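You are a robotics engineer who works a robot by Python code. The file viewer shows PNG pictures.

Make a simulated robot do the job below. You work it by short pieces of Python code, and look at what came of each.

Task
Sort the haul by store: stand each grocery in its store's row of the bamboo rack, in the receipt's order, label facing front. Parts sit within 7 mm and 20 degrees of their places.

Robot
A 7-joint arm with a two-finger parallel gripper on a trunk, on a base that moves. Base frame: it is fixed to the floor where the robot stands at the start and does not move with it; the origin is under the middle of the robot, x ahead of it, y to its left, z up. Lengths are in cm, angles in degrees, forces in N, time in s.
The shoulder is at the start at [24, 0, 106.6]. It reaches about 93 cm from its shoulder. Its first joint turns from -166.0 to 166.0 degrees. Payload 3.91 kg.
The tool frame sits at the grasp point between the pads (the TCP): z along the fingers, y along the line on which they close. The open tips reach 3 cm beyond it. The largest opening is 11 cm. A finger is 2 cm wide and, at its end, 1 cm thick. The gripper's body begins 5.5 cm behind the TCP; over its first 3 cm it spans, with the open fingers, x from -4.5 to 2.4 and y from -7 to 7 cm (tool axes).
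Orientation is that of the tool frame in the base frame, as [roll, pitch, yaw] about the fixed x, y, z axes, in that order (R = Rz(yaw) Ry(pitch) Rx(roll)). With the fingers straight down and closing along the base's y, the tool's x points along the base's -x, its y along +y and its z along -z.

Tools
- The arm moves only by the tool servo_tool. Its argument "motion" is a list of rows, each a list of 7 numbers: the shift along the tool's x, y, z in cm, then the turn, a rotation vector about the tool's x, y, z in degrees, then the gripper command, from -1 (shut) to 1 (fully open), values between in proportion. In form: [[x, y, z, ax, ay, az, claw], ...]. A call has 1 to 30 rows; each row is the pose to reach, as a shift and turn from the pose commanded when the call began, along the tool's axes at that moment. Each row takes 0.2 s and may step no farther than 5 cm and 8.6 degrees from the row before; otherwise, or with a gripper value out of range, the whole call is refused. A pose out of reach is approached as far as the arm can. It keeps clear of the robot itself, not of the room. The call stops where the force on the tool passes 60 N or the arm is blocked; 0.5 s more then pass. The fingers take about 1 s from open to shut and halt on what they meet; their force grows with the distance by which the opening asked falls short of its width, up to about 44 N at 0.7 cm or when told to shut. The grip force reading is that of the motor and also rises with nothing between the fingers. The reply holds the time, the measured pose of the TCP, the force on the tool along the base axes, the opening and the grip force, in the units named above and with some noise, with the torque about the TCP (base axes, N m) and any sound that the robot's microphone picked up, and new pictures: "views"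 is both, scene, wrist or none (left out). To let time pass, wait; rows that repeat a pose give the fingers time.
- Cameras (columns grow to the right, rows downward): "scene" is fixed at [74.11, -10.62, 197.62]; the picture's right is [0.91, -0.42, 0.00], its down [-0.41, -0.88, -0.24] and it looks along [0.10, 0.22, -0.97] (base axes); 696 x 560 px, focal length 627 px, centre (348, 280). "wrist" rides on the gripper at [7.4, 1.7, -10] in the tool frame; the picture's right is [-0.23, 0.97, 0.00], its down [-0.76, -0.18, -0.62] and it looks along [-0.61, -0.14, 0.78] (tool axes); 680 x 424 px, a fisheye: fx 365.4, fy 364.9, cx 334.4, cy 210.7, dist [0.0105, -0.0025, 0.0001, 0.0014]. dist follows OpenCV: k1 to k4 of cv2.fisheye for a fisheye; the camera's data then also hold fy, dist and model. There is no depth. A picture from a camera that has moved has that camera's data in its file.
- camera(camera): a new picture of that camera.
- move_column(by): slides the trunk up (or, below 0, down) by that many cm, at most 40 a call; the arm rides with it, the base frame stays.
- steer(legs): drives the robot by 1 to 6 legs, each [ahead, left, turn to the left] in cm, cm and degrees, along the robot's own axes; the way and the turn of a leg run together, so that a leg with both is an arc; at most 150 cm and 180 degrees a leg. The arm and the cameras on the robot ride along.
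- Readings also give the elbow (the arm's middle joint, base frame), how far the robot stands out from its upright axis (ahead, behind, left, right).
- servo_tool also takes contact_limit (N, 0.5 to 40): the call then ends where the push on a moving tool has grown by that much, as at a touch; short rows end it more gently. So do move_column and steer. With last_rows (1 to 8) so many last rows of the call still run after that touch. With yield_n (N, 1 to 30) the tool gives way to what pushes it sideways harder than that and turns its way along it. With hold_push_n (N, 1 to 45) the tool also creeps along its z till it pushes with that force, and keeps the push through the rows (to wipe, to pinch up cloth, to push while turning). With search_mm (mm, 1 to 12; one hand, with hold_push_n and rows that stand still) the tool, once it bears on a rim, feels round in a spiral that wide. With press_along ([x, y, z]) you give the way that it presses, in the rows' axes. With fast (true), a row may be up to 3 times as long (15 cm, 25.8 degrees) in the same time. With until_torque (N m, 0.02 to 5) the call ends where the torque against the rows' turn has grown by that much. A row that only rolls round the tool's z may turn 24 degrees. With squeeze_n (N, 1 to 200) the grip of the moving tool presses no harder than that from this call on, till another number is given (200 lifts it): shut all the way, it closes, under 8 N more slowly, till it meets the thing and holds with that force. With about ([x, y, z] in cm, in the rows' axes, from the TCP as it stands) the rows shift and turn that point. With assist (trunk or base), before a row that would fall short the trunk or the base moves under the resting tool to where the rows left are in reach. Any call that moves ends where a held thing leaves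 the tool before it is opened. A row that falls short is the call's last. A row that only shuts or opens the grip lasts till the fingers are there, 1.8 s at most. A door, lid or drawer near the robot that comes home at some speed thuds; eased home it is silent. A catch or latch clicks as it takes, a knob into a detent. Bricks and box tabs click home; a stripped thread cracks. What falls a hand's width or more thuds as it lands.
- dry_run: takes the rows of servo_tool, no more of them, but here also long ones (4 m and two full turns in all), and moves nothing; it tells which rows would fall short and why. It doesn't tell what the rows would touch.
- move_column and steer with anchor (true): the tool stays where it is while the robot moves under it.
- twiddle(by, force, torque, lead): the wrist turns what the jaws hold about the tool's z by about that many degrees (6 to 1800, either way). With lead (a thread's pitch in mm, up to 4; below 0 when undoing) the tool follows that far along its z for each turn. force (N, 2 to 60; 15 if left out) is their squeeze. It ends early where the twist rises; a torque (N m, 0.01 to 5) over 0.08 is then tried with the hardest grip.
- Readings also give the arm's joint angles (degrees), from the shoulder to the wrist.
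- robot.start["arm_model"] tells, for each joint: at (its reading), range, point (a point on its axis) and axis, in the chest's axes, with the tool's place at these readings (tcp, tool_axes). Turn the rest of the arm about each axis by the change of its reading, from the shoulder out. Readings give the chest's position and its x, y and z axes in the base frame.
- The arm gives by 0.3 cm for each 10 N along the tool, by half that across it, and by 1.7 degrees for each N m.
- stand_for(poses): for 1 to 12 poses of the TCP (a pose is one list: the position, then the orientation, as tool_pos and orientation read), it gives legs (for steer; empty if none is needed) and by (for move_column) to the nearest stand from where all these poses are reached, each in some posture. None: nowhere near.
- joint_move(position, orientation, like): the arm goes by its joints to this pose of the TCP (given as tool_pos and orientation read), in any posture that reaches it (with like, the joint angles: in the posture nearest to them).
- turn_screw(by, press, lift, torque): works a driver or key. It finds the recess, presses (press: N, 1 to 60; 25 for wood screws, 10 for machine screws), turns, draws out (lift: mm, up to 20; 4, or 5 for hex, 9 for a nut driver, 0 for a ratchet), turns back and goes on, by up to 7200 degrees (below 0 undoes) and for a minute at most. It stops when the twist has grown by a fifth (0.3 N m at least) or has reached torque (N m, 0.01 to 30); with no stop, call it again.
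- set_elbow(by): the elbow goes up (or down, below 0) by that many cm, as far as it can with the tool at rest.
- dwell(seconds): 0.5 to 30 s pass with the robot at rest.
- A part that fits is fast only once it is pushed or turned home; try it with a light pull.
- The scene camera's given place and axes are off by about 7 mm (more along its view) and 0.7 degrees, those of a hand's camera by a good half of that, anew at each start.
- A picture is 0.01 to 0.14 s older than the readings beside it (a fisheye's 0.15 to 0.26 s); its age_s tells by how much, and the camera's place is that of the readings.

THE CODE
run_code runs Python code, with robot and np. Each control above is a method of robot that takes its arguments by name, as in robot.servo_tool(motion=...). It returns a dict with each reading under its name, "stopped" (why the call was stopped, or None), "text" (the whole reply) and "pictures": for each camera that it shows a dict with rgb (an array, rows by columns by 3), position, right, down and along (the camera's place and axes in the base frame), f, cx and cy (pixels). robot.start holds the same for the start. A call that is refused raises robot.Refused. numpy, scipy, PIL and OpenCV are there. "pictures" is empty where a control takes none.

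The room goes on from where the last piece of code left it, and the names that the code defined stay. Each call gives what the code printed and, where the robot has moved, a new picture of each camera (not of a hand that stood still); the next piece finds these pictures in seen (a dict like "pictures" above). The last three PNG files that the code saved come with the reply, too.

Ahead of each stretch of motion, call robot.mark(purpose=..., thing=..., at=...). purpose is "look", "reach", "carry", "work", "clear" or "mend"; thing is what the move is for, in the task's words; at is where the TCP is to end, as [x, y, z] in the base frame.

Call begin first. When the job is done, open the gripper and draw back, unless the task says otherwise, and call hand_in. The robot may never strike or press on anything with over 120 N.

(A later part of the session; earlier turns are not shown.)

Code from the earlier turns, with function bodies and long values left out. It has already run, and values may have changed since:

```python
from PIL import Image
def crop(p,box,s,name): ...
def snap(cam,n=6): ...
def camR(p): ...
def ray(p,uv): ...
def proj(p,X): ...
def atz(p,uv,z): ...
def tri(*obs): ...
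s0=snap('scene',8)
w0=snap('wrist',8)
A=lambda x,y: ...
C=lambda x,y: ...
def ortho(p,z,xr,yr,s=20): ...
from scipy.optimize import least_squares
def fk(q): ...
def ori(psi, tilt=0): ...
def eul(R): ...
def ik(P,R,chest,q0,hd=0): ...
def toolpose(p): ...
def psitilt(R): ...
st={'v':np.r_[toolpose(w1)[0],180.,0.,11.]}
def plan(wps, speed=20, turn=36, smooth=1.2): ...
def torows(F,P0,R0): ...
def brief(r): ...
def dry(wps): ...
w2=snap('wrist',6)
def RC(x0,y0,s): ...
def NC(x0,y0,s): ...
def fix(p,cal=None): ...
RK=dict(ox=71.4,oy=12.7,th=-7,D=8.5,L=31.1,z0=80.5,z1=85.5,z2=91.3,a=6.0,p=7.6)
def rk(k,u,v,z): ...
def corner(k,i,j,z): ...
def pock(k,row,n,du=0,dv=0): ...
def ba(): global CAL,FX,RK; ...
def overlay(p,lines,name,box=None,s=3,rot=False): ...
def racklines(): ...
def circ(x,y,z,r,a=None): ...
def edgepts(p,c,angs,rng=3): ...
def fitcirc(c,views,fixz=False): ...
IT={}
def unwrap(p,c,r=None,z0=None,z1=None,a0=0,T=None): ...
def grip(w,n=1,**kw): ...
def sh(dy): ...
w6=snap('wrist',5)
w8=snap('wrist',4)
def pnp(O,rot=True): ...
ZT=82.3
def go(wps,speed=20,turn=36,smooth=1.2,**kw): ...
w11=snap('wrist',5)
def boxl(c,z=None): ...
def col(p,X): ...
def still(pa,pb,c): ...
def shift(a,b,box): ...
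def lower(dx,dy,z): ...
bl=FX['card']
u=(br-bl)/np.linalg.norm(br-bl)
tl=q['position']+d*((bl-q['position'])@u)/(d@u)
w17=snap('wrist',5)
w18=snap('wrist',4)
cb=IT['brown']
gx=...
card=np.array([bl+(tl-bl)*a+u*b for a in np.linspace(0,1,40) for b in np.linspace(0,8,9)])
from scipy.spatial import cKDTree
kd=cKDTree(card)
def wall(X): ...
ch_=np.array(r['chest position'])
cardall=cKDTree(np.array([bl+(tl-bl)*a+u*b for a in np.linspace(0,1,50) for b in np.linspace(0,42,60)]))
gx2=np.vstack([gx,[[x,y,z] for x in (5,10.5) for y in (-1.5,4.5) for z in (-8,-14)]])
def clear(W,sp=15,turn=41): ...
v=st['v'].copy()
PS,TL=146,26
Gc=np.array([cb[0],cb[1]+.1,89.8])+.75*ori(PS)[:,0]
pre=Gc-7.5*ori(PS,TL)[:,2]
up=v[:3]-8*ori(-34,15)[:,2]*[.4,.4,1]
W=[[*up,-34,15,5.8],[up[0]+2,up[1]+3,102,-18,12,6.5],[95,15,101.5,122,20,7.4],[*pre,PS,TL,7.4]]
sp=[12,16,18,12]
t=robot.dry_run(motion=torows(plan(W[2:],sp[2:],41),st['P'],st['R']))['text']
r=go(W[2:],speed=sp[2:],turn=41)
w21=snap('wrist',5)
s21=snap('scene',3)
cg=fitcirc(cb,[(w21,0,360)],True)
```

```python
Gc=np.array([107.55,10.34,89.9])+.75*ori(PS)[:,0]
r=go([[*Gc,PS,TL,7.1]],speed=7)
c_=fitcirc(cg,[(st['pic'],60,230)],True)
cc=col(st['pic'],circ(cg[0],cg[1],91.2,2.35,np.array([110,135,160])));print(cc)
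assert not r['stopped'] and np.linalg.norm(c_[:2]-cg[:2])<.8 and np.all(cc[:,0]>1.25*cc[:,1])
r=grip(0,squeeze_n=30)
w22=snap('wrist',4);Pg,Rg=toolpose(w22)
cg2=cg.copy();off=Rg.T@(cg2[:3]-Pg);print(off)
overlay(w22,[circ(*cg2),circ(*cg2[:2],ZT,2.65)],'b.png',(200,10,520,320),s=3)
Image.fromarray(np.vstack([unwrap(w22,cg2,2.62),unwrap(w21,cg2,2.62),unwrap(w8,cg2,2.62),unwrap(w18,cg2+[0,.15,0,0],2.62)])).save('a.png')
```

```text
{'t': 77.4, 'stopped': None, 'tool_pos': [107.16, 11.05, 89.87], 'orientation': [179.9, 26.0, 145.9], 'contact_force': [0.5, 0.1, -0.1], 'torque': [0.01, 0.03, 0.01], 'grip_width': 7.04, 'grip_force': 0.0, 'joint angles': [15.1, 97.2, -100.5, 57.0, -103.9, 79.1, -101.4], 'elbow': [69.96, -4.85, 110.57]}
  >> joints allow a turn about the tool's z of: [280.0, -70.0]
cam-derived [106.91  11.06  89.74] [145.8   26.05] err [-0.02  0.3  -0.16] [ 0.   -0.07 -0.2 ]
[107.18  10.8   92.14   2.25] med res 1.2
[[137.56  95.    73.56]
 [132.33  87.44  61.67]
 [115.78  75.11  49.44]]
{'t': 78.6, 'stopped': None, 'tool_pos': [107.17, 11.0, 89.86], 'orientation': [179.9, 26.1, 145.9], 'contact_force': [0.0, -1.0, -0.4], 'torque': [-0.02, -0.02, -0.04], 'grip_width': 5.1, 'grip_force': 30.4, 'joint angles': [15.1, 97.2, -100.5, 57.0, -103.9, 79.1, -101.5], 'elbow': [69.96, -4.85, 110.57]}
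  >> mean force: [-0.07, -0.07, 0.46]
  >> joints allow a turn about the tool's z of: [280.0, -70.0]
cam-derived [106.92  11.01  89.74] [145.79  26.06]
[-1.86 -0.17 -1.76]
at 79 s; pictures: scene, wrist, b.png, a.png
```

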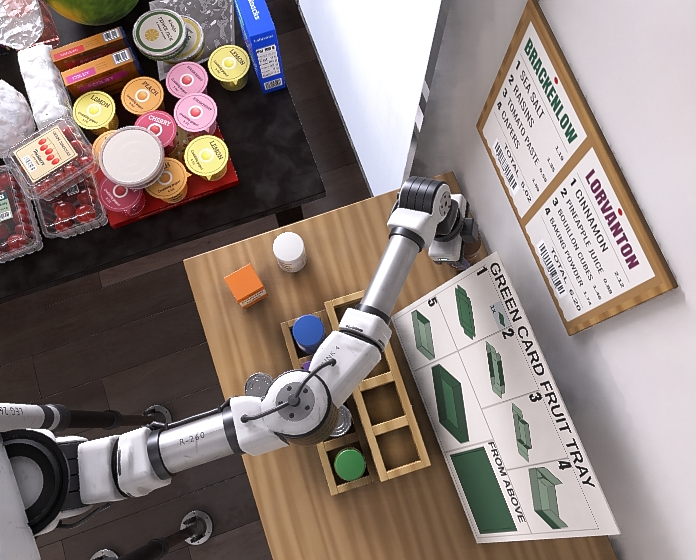

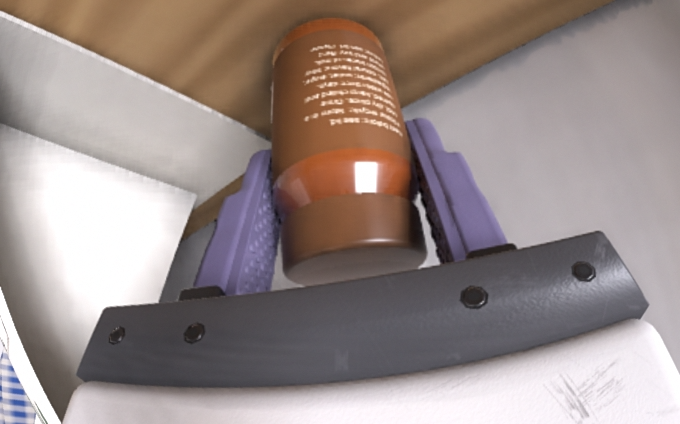

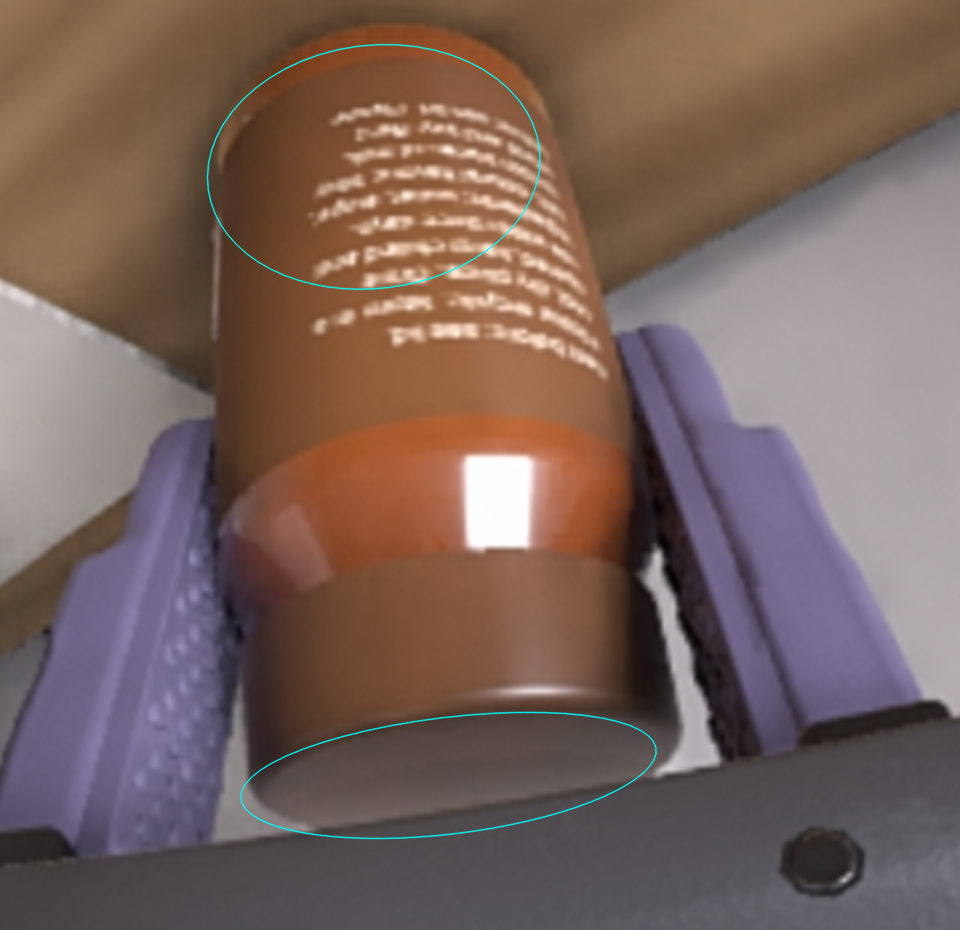

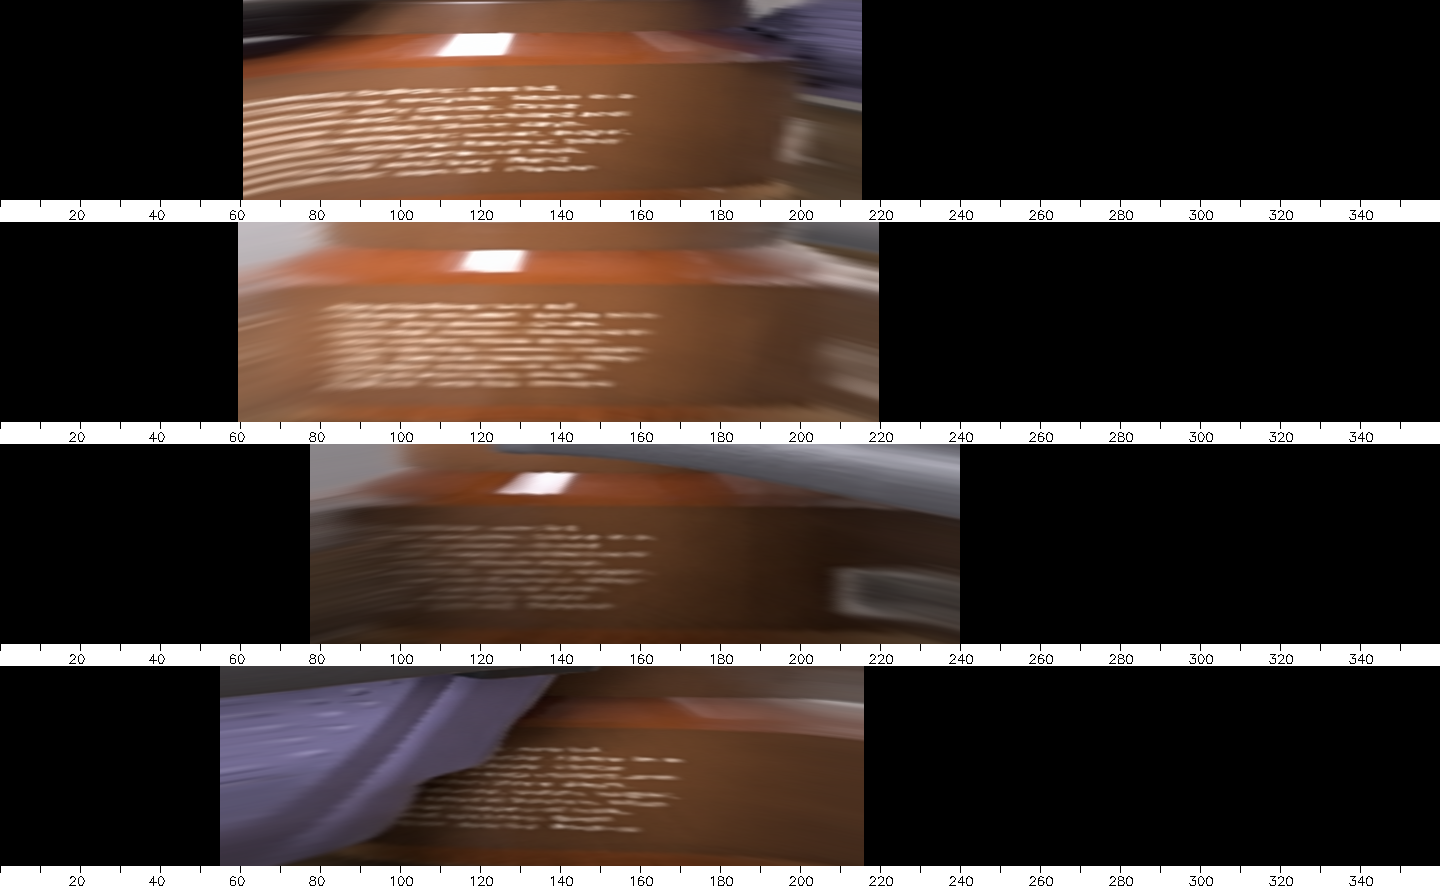

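```python
n=NC(200,10,3);q=fix(w22)
E=atz(q,np.array([n(222,140),n(255,82),n(310,42),n(400,22),n(470,34),n(520,65),n(545,105)]),ZT)
s=least_squares(lambda c:np.linalg.norm(E[:,:2]-c,axis=1)-2.62,[107.4,10.7]);print(s.x,s.fun)
cg2=np.array([*s.x,92.05,2.36]);off=Rg.T@(cg2[:3]-Pg);print(off)
overlay(w22,[circ(*cg2),circ(*cg2[:2],ZT,2.62)],'b.png',(200,10,520,320),s=3)
PP=-48
T=pock(RK,1,1);G=T-ori(PP,TL)@off+[-.03,-.3,0];print(T,G)
W=[[105.4,12.2,93.5,PS,TL,0],[97,16,98,128,TL,0],[86,12,101.5,60,TL,0],[G[0],G[1],101.8,PP+10,TL,0],[G[0],G[1],100.5,PP,TL,0]]
sp=[9,15,15,12,6]
clear(W,sp);F=plan(W,sp,41)
k=np.argmax(F[:,3]<-30);print(k);print(robot.dry_run(motion=torows(F[:k],st['P'],st['R']))['text'])
```

```text
[107.45  10.81] [-0.   -0.03 -0.    0.01  0.02  0.   -0.04]
[-1.51  0.13 -1.84]
[83.73  6.73 91.91] [84.17  6.11 89.6 ]
rows 30 wall,card (1.4, 1.2)
26
every row is in reach
at 79 s; pictures: scene, wrist, b.png
```

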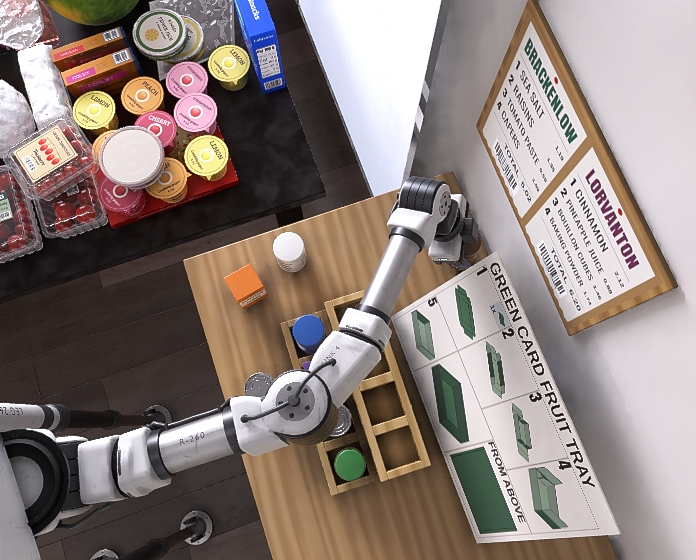

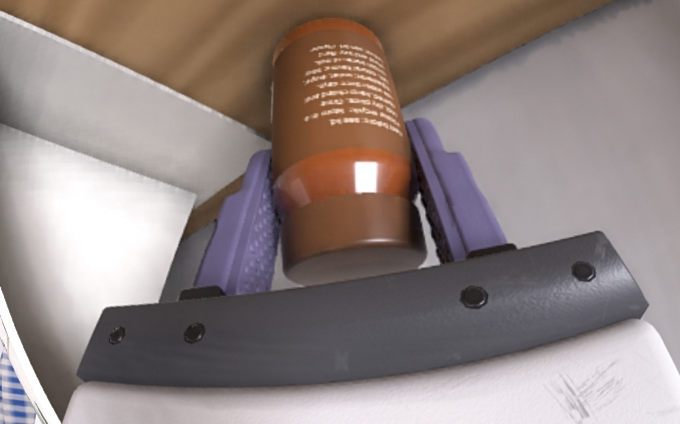

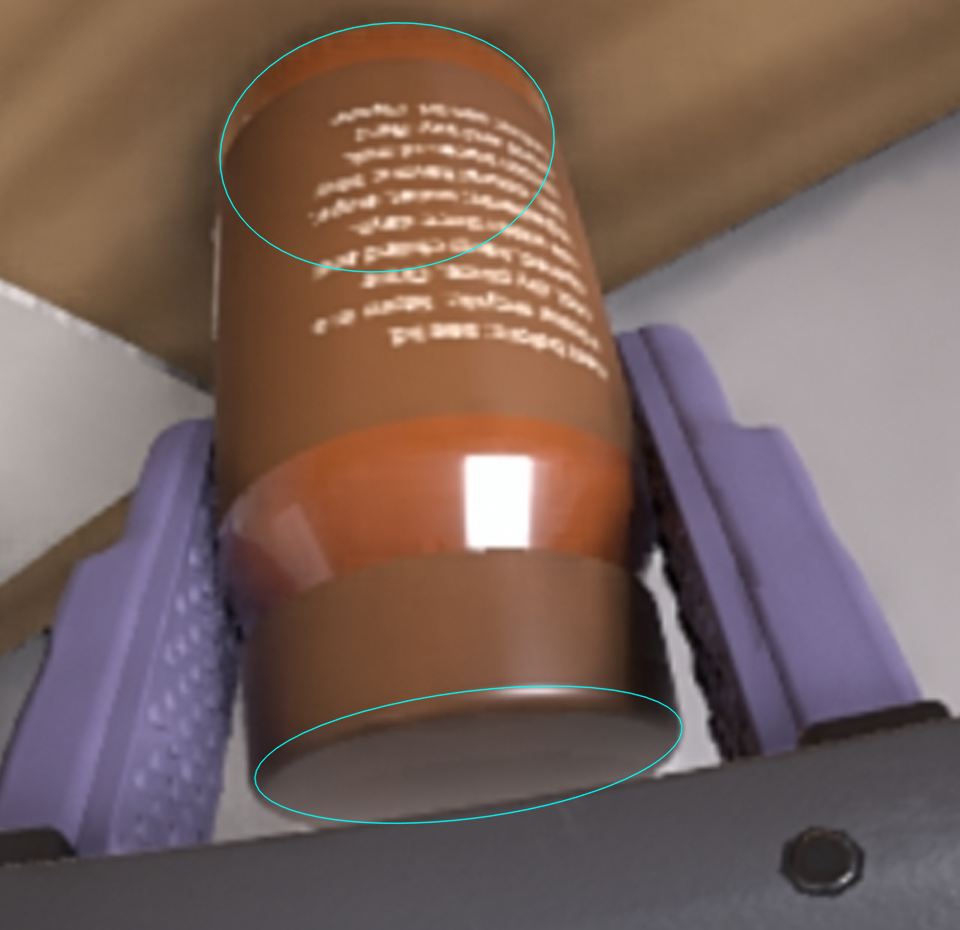

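```python
W[1]=[96,16,99,118,TL,0];assert clear(W,sp)>1
robot.mark(purpose='carry',thing='cinnamon',at=[G[0],G[1],97.4])
r=go(W[:2],speed=sp[:2],turn=41);assert not r['stopped'] and r['grip_width']>4.9
r=go(W[2:],speed=sp[2:],turn=41)
w23=snap('wrist',5);P,R=toolpose(w23);s23=snap('scene',4)
ch=np.r_[P+R@off,2.36];print(ch)
overlay(w23,[circ(*ch),circ(*ch[:2],P[2]-Pg[2]+ZT,2.62)]+racklines(),'b.png',(100,0,640,300),s=2.8)
overlay(s23,[circ(*ch),circ(*ch[:2],P[2]-Pg[2]+ZT,2.62)],'a.png',(290,260,410,360),s=8)
```

```text
rows 29 wall,card (1.4, 1.2)
{'t': 80.9, 'stopped': None, 'tool_pos': [96.02, 16.08, 98.84], 'orientation': [-180.0, 25.8, 118.1], 'contact_force': [-0.2, 1.0, -1.9], 'torque': [0.01, 0.02, 0.03], 'grip_width': 5.11, 'grip_force': 28.8, 'joint angles': [14.5, 105.9, -95.3, 71.6, -96.4, 102.0, -64.2], 'elbow': [69.27, -4.16, 116.19]}
  >> joints allow a turn about the tool's z of: [240.0, -100.0]
cam-derived [96.13 16.08 98.86] [118.14  25.79] err [ 0.13  0.08 -0.14] [ 0.24 -0.    0.14]
{'t': 85.9, 'stopped': None, 'tool_pos': [84.08, 6.2, 100.35], 'orientation': [-179.6, 26.1, -47.5], 'contact_force': [-0.4, -0.2, -2.1], 'torque': [0.05, -0.01, -0.03], 'grip_width': 5.11, 'grip_force': 29.2, 'joint angles': [46.8, 110.3, -93.4, 87.6, -43.4, 88.6, 86.6], 'elbow': [60.24, -21.07, 119.17]}
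  >> joints allow a turn about the tool's z of: [90.0, -270.0]
cam-derived [ 84.21   6.15 100.38] [-47.82  26.14] err [ 0.04  0.05 -0.12] [ 0.31 -0.12  0.18]
[ 83.74   6.47 102.69   2.36]
at 86 s; pictures: scene, wrist, b.png, a.png
```

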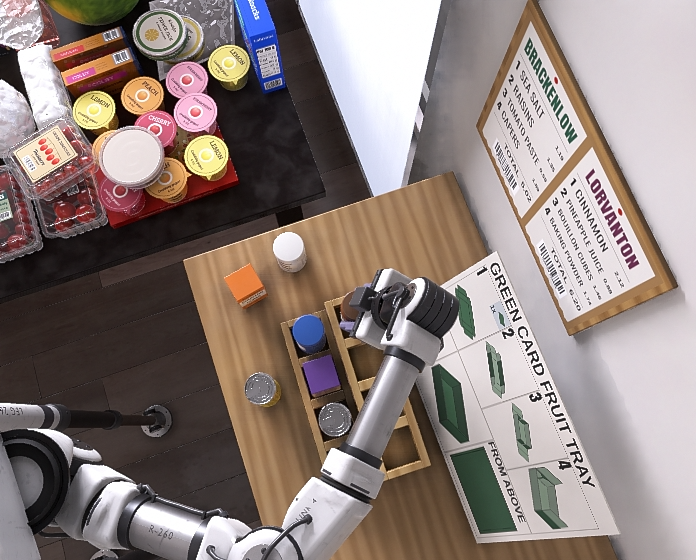

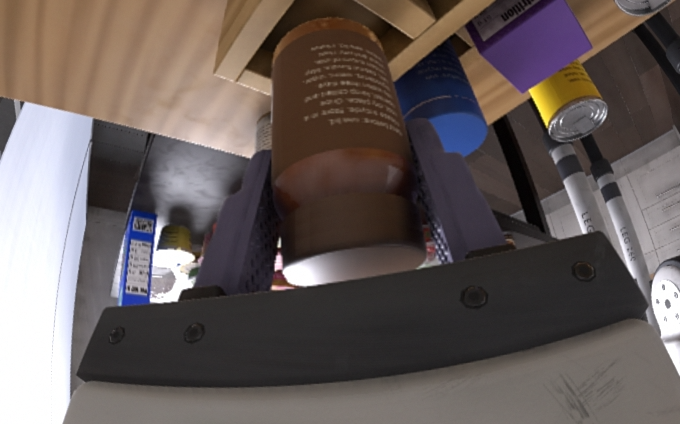

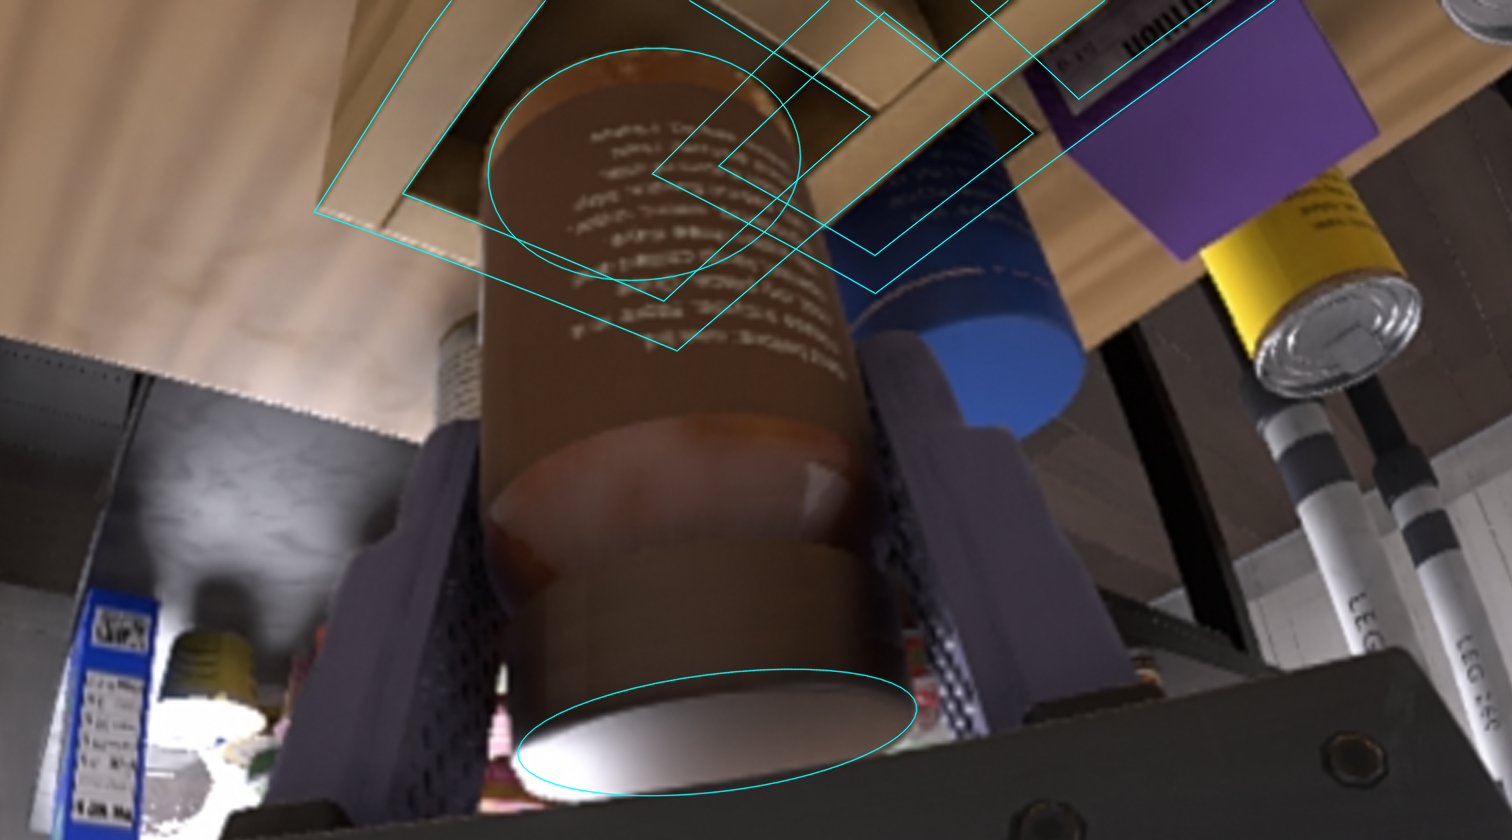

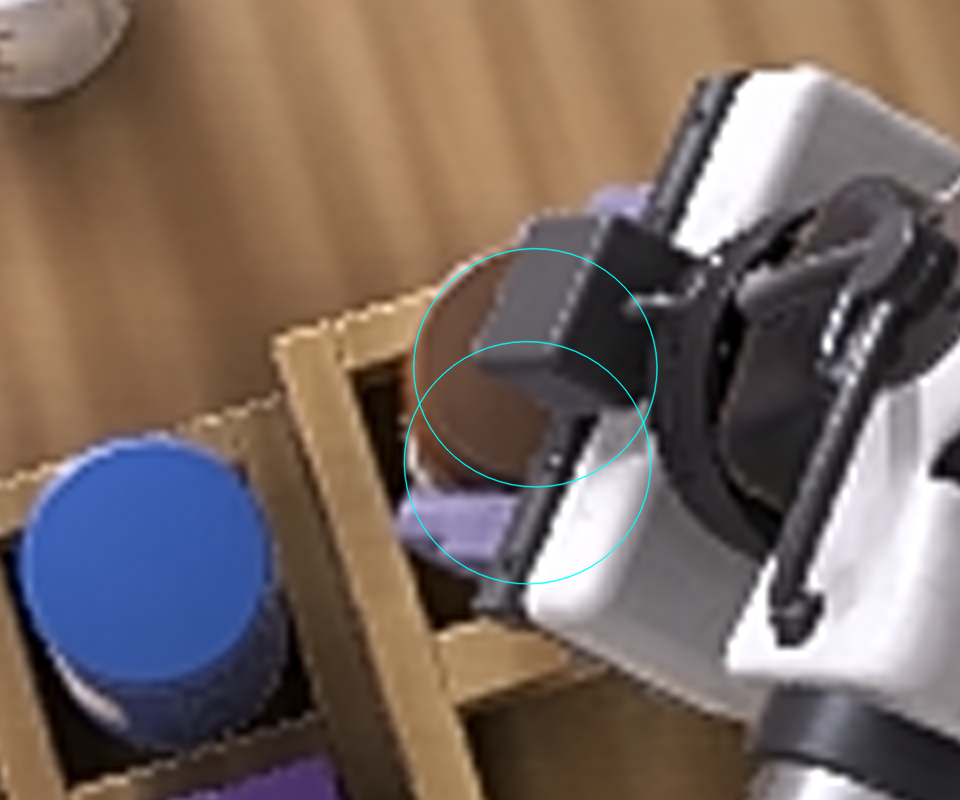

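```python
r=lower(-.03,.06,97.05)
c=IT['yel']
Image.fromarray(np.vstack([unwrap(p,c,2.62) for p in (w0,w2,w11)])).save('a.png')
```

```text
{'t': 88.3, 'stopped': "stopped in row 9: the force on the tool changed by as much as was asked; the commanded pose now lies on the row's line, as far along as the tool got", 'tool_pos': [84.1, 6.36, 97.38], 'orientation': [-179.6, 26.1, -47.6], 'contact_force': [0.4, 1.0, 0.0], 'torque': [0.0, 0.02, -0.01], 'grip_width': 5.11, 'grip_force': 29.6, 'joint angles': [46.7, 108.4, -95.4, 89.0, -45.3, 86.1, 86.4], 'elbow': [60.77, -21.37, 117.68]}
  >> joints allow a turn about the tool's z of: [90.0, -270.0]
  >> stopped in row 9: the force on the tool changed by as much as was asked; the commanded pose now lies on the row's line, as far along as the tool got
cam-derived [84.29  6.34 97.44] [-47.83  26.11] err [0.16 0.18 0.  ] [ 0.28 -0.14  0.17]
at 88 s; pictures: scene, wrist, a.png
```

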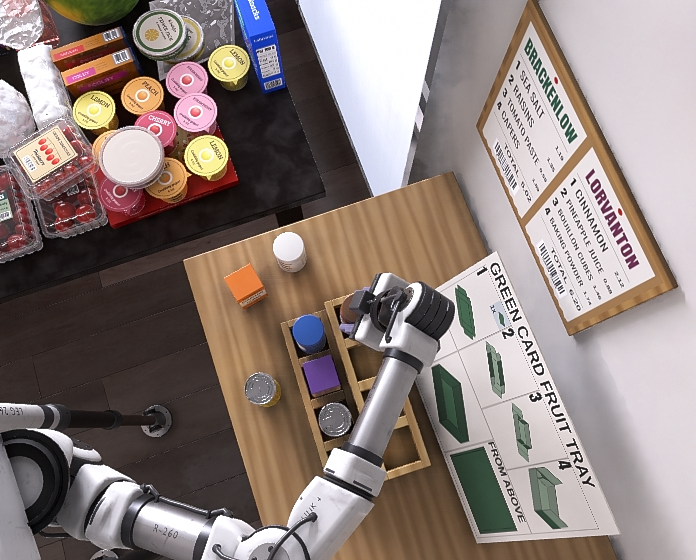

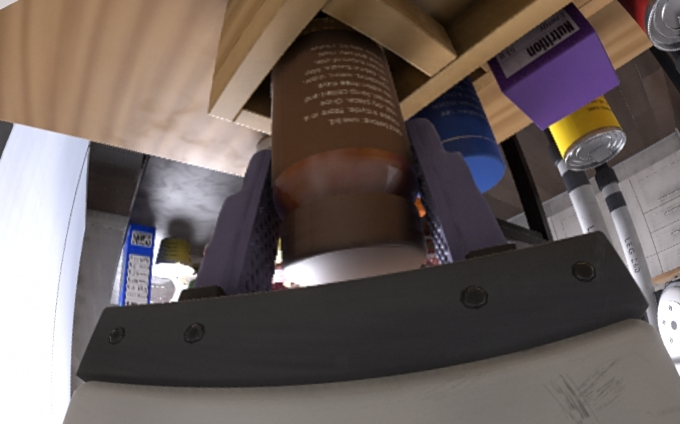

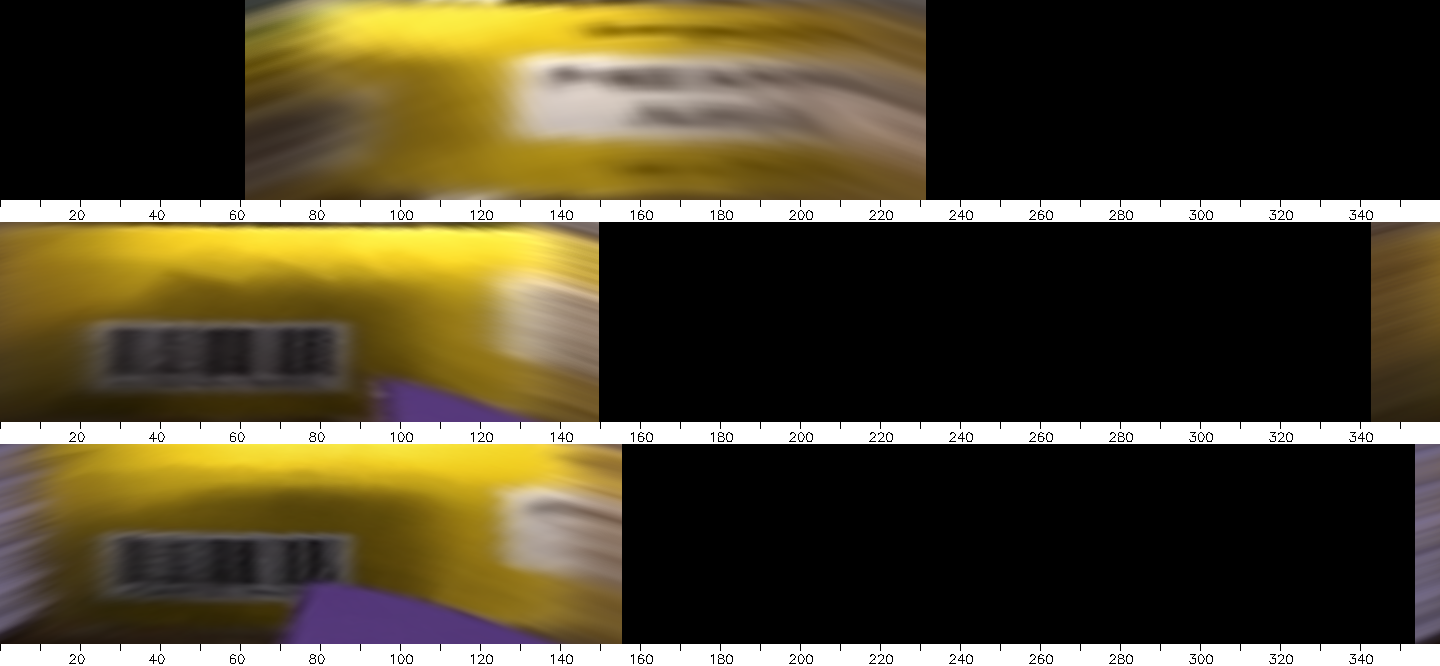

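```python
v=st['v'].copy();c=IT['yel']
up=v[:3]-8.5*ori(PP,TL)[:,2]*[.4,.4,1]
W=[[*up,PP,TL,6.4],[c[0]+2,c[1],103.5,-15,2,7.8],[c[0]-.15,c[1]-.2,97,-13,0,7.8]];sp=[12,18,13]
clear(W,sp);t=robot.dry_run(motion=torows(plan(W,sp),st['P'],st['R']))['text'];print(t);assert t.startswith('every')
robot.mark(purpose='clear',thing='cinnamon',at=list(v[:3]))
r=grip(6.4)
robot.mark(purpose='reach',thing='pineapple juice',at=[c[0],c[1],90.8])
r=go(W,speed=sp)
w24=snap('wrist',5);s24=snap('scene',4)
cy=fitcirc(c,[(w24,0,360)],True)
overlay(w24,[circ(*cy),circ(*cy[:2],ZT,2.65)]+racklines(),'b.png',(80,0,600,300),s=2.5)
overlay(s24,racklines(),'a.png',(290,260,410,360),s=8)
```

```text
rows 14 wall,card (13.5, 5.2)
every row is in reach
{'t': 89.0, 'stopped': None, 'tool_pos': [84.19, 6.18, 97.34], 'orientation': [-179.6, 26.2, -47.6], 'contact_force': [0.0, -0.7, 0.5], 'torque': [0.01, -0.01, -0.02], 'grip_width': 6.38, 'grip_force': 0.1, 'joint angles': [46.9, 108.4, -95.3, 89.1, -45.3, 86.1, 86.4], 'elbow': [60.77, -21.37, 117.68]}
  >> mean force: [0.48, 0.29, 0.38]
  >> joints allow a turn about the tool's z of: [90.0, -270.0]
cam-derived [84.21  6.14 97.43] [-47.78  26.22]
{'t': 92.3, 'stopped': None, 'tool_pos': [64.17, 2.34, 96.79], 'orientation': [179.9, -0.1, -13.0], 'contact_force': [0.0, 0.1, -1.0], 'torque': [-0.01, 0.0, 0.01], 'grip_width': 7.7, 'grip_force': 0.0, 'joint angles': [72.1, 108.4, -75.2, 139.8, -67.1, 85.3, 82.3], 'elbow': [48.03, -30.09, 119.08]}
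  >> joints allow a turn about the tool's z of: [50.0, -260.0]
cam-derived [64.12  2.44 96.8 ] [-13.26  -0.02] err [-0.05  0.21 -0.2 ] [ 0.01 -0.02 -0.26]
[64.08  2.52 91.44  2.63] med res 0.57
at 92 s; pictures: scene, wrist, b.png, a.png
```

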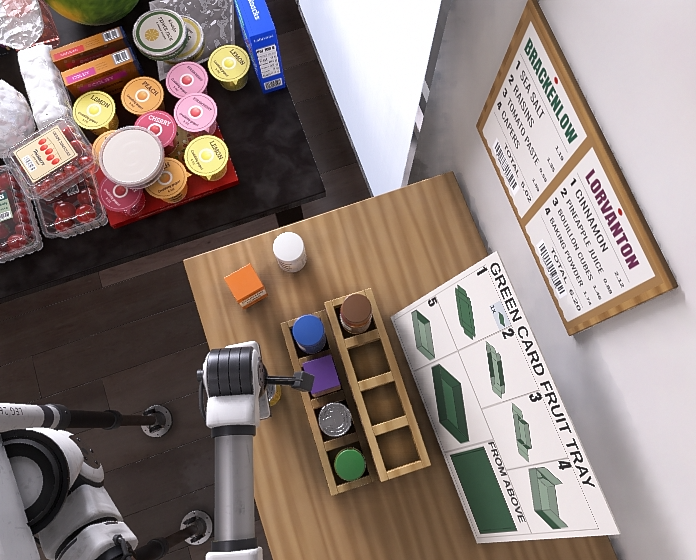

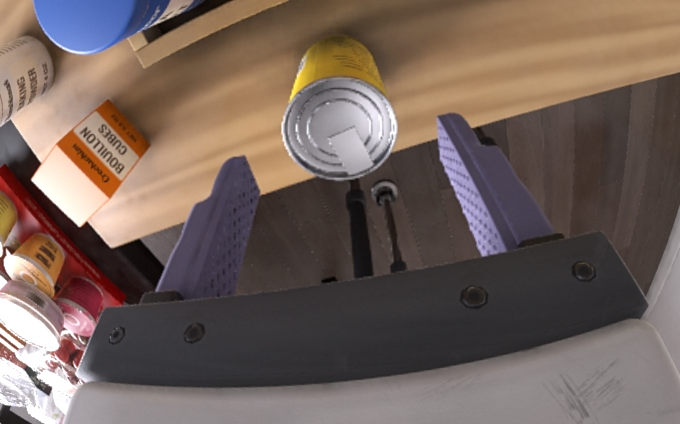

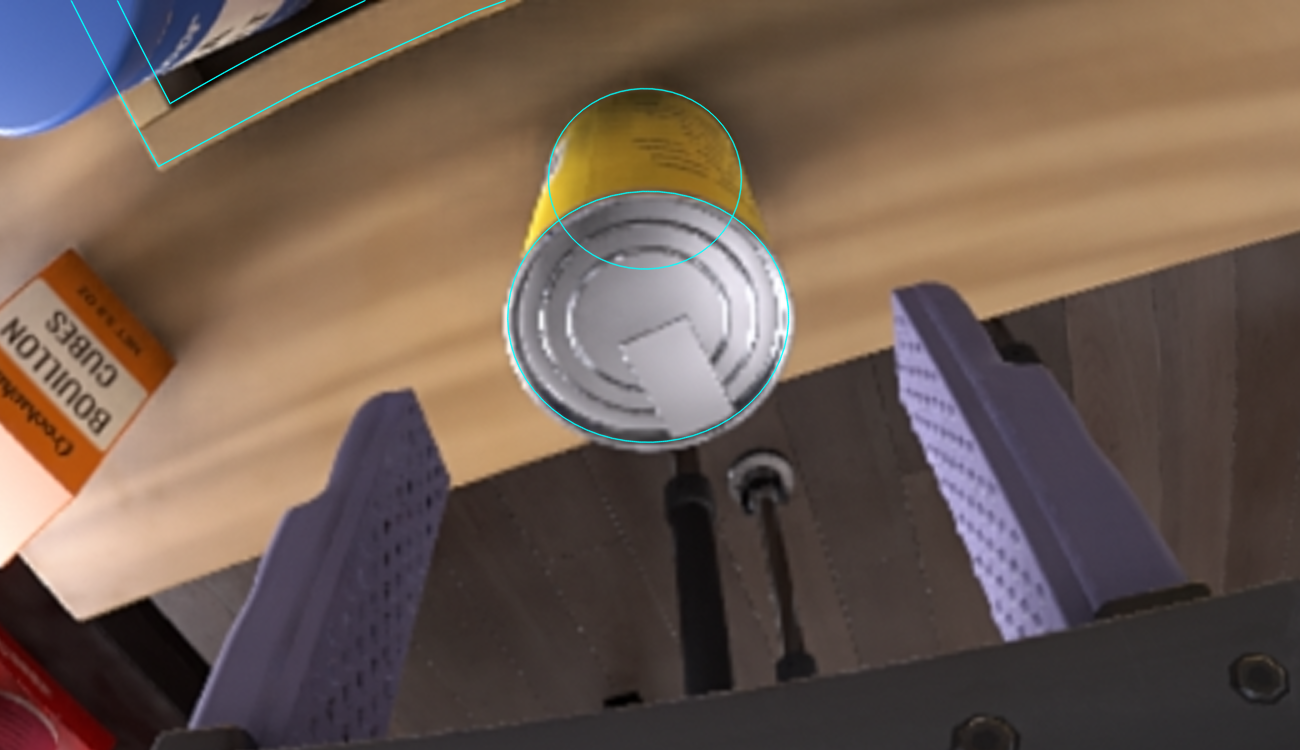

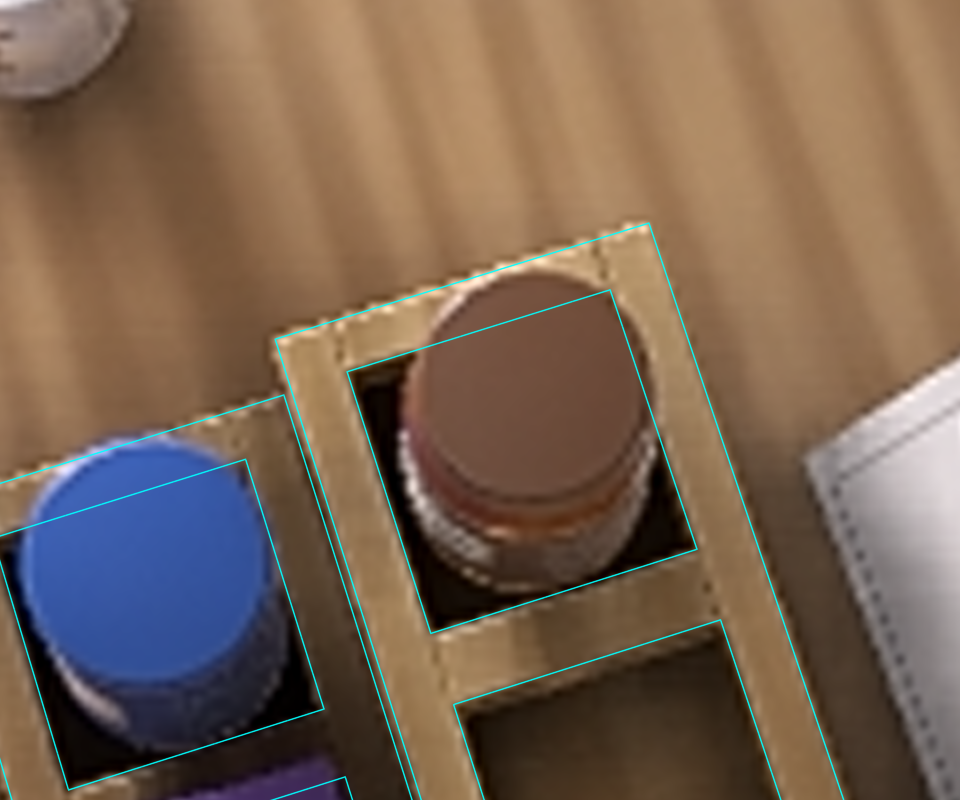

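```python
r=go([[64.07,2.32,90.9,-13,0,7.4]],speed=10)
cc=col(st['pic'],circ(cy[0],cy[1],88.5,2.6,np.array([-30,-20,0])));print(cc);assert np.all(cc@[0,1,-1.5]>0)
r=grip(0,squeeze_n=25);assert 5<r['grip_width']<5.7
w25=snap('wrist',3);Pg,Rg=toolpose(w25);cy=fitcirc([Pg[0],Pg[1],91.44,2.73],[(w25,0,360)],True);off=Rg.T@(cy[:3]-Pg);print('off',off);assert np.abs(off[:2]).max()<.4
T=pock(RK,1,2);G=T-ori(-20)@off+[-.05,-.35,0];print(T,G)
robot.mark(purpose='carry',thing='pineapple juice',at=[G[0],G[1],98.4])
v=st['v'].copy()
r=go([[v[0]+.3,v[1],103.6,-14,0,0],[G[0],G[1],103.6,-20,0,0],[G[0],G[1],101.6,-20,0,0]],speed=[15,15,8])
w26=snap('wrist',5);P,R=toolpose(w26)
ch=fitcirc([*(P+R@off),2.72],[(w26,0,360)],True)
overlay(w26,[circ(*ch),circ(*ch[:2],P[2]-Pg[2]+ZT,2.68)]+racklines(),'b.png',(60,0,600,300),s=2.8)
```

```text
{'t': 93.7, 'stopped': None, 'tool_pos': [64.27, 2.49, 90.85], 'orientation': [179.9, 0.0, -12.7], 'contact_force': [0.1, 0.1, -0.7], 'torque': [-0.03, 0.01, 0.0], 'grip_width': 7.41, 'grip_force': 0.1, 'joint angles': [70.2, 105.1, -85.5, 142.2, -77.2, 80.9, 84.3], 'elbow': [49.98, -30.62, 116.42]}
  >> joints allow a turn about the tool's z of: [90.0, -260.0]
cam-derived [64.21  2.44 90.81] [-12.71  -0.01] err [ 0.14  0.12 -0.09] [-0.04 -0.    0.29]
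[[138.67 104.56  26.11]
 [139.56 104.89  25.33]
 [164.67 132.    33.56]]
{'t': 95.3, 'stopped': None, 'tool_pos': [64.28, 2.49, 90.86], 'orientation': [-180.0, 0.0, -12.7], 'contact_force': [0.2, -0.7, -0.4], 'torque': [0.01, 0.01, -0.04], 'grip_width': 5.06, 'grip_force': 21.8, 'joint angles': [70.2, 105.1, -85.5, 142.2, -77.2, 80.9, 84.3], 'elbow': [49.67, -30.29, 116.39]}
  >> mean force: [-0.17, 0.01, 0.14]
  >> joints allow a turn about the tool's z of: [90.0, -260.0]
cam-derived [64.21  2.43 90.81] [-12.72  -0.02]
[64.02  2.51 91.44  2.73] med res 1.02
off [-0.21 -0.04 -0.63]
[82.81 -0.78 91.91] [82.94 -1.24 91.28]
{'t': 98.6, 'stopped': None, 'tool_pos': [82.83, -1.13, 101.44], 'orientation': [-179.7, -0.3, -19.7], 'contact_force': [0.2, 0.0, -2.6], 'torque': [0.0, 0.03, 0.0], 'grip_width': 5.08, 'grip_force': 21.7, 'joint angles': [57.1, 109.5, -82.7, 102.6, -69.5, 92.2, 67.0], 'elbow': [55.87, -25.24, 119.37]}
  >> joints allow a turn about the tool's z of: [110.0, -240.0]
cam-derived [ 82.88  -0.99 101.52] [-19.8   -0.24] err [-0.06  0.25 -0.08] [ 0.19 -0.33  0.19]
[ 82.62  -0.88 102.15   2.68] med res 0.71
at 99 s; pictures: scene, wrist, b.png
```

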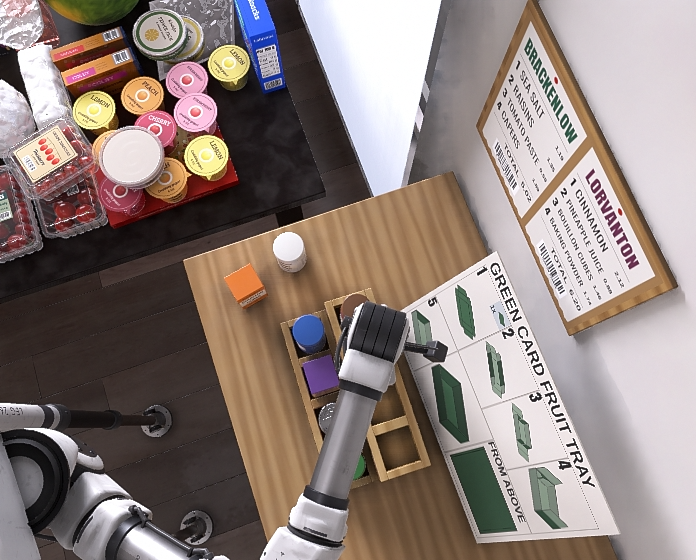

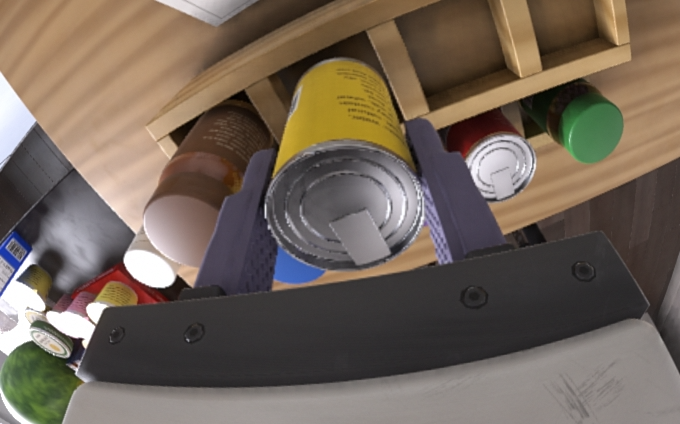

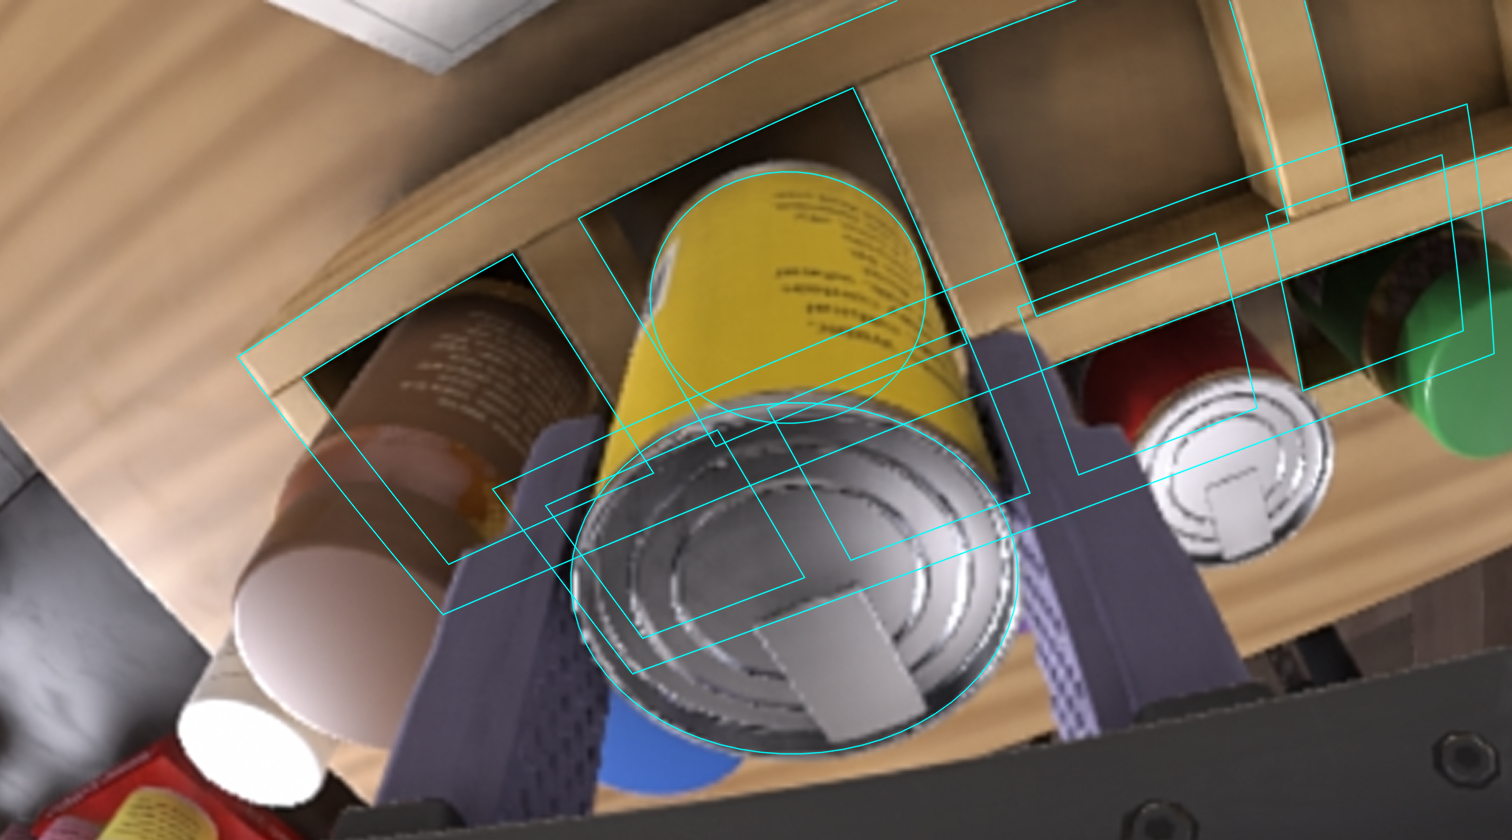

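```python
r=lower(.03,.05,98.05);assert abs(r['tool_pos'][2]-98.42)<.35
v=st['v'].copy();IT['or']=c=np.array([68.6,21.27,89.42,276,5.3,4.9])
W=[[v[0],v[1],105,-20,0,5.8],[c[0]+1,c[1]-2,103,78,0,7.8],[c[0],c[1]-.1,95,96,0,7.8]];sp=[12,18,14]
t=robot.dry_run(motion=torows(plan(W,sp,41),st['P'],st['R']))['text'];print(t);assert t.startswith('every')
robot.mark(purpose='clear',thing='pineapple juice',at=list(v[:3]))
r=grip(5.8)
robot.mark(purpose='reach',thing='bouillon cubes',at=[c[0],c[1],88.9])
r=go(W,speed=sp,turn=41)
w27=snap('wrist',5);s27=snap('scene',3)
overlay(w27,[boxl(c),boxl(c,ZT)]+racklines(),'b.png',s=2.2)
```

```text
{'t': 100.9, 'stopped': "stopped in row 9: the force on the tool changed by as much as was asked; the commanded pose now lies on the row's line, as far along as the tool got", 'tool_pos': [83.09, -1.02, 98.3], 'orientation': [-179.7, -0.3, -19.7], 'contact_force': [-0.5, 0.2, -1.7], 'torque': [0.0, -0.04, 0.01], 'grip_width': 5.08, 'grip_force': 21.3, 'joint angles': [56.8, 107.6, -85.4, 103.9, -72.0, 89.7, 67.6], 'elbow': [56.34, -25.28, 117.7]}
  >> joints allow a turn about the tool's z of: [110.0, -240.0]
  >> stopped in row 9: the force on the tool changed by as much as was asked; the commanded pose now lies on the row's line, as far along as the tool got
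cam-derived [83.1  -1.18 98.54] [-19.77  -0.31] err [0.14 0.01 0.  ] [ 0.08 -0.36  0.23]
every row is in reach
{'t': 101.4, 'stopped': None, 'tool_pos': [83.11, -1.02, 98.29], 'orientation': [-179.7, -0.3, -19.7], 'contact_force': [0.5, -0.4, -0.6], 'torque': [0.01, -0.03, 0.01], 'grip_width': 5.79, 'grip_force': 0.0, 'joint angles': [56.8, 107.6, -85.4, 103.8, -72.0, 89.7, 67.5], 'elbow': [56.38, -25.57, 117.69]}
  >> mean force: [-0.02, 0.12, -0.94]
  >> joints allow a turn about the tool's z of: [110.0, -240.0]
cam-derived [83.12 -1.17 98.53] [-19.77  -0.3 ]
{'t': 105.9, 'stopped': None, 'tool_pos': [68.72, 21.1, 94.82], 'orientation': [180.0, 0.1, 96.3], 'contact_force': [-0.4, 0.1, -0.8], 'torque': [0.02, 0.01, 0.0], 'grip_width': 7.88, 'grip_force': 0.1, 'joint angles': [32.2, 98.3, -80.4, 123.2, -78.0, 93.5, -4.1], 'elbow': [66.67, -14.79, 112.38]}
  >> joints allow a turn about the tool's z of: [180.0, -170.0]
cam-derived [68.75 21.11 94.8 ] [96.2   0.01] err [ 0.15 -0.06 -0.2 ] [ 0.01 -0.15  0.2 ]
at 106 s; pictures: scene, wrist, b.png
```

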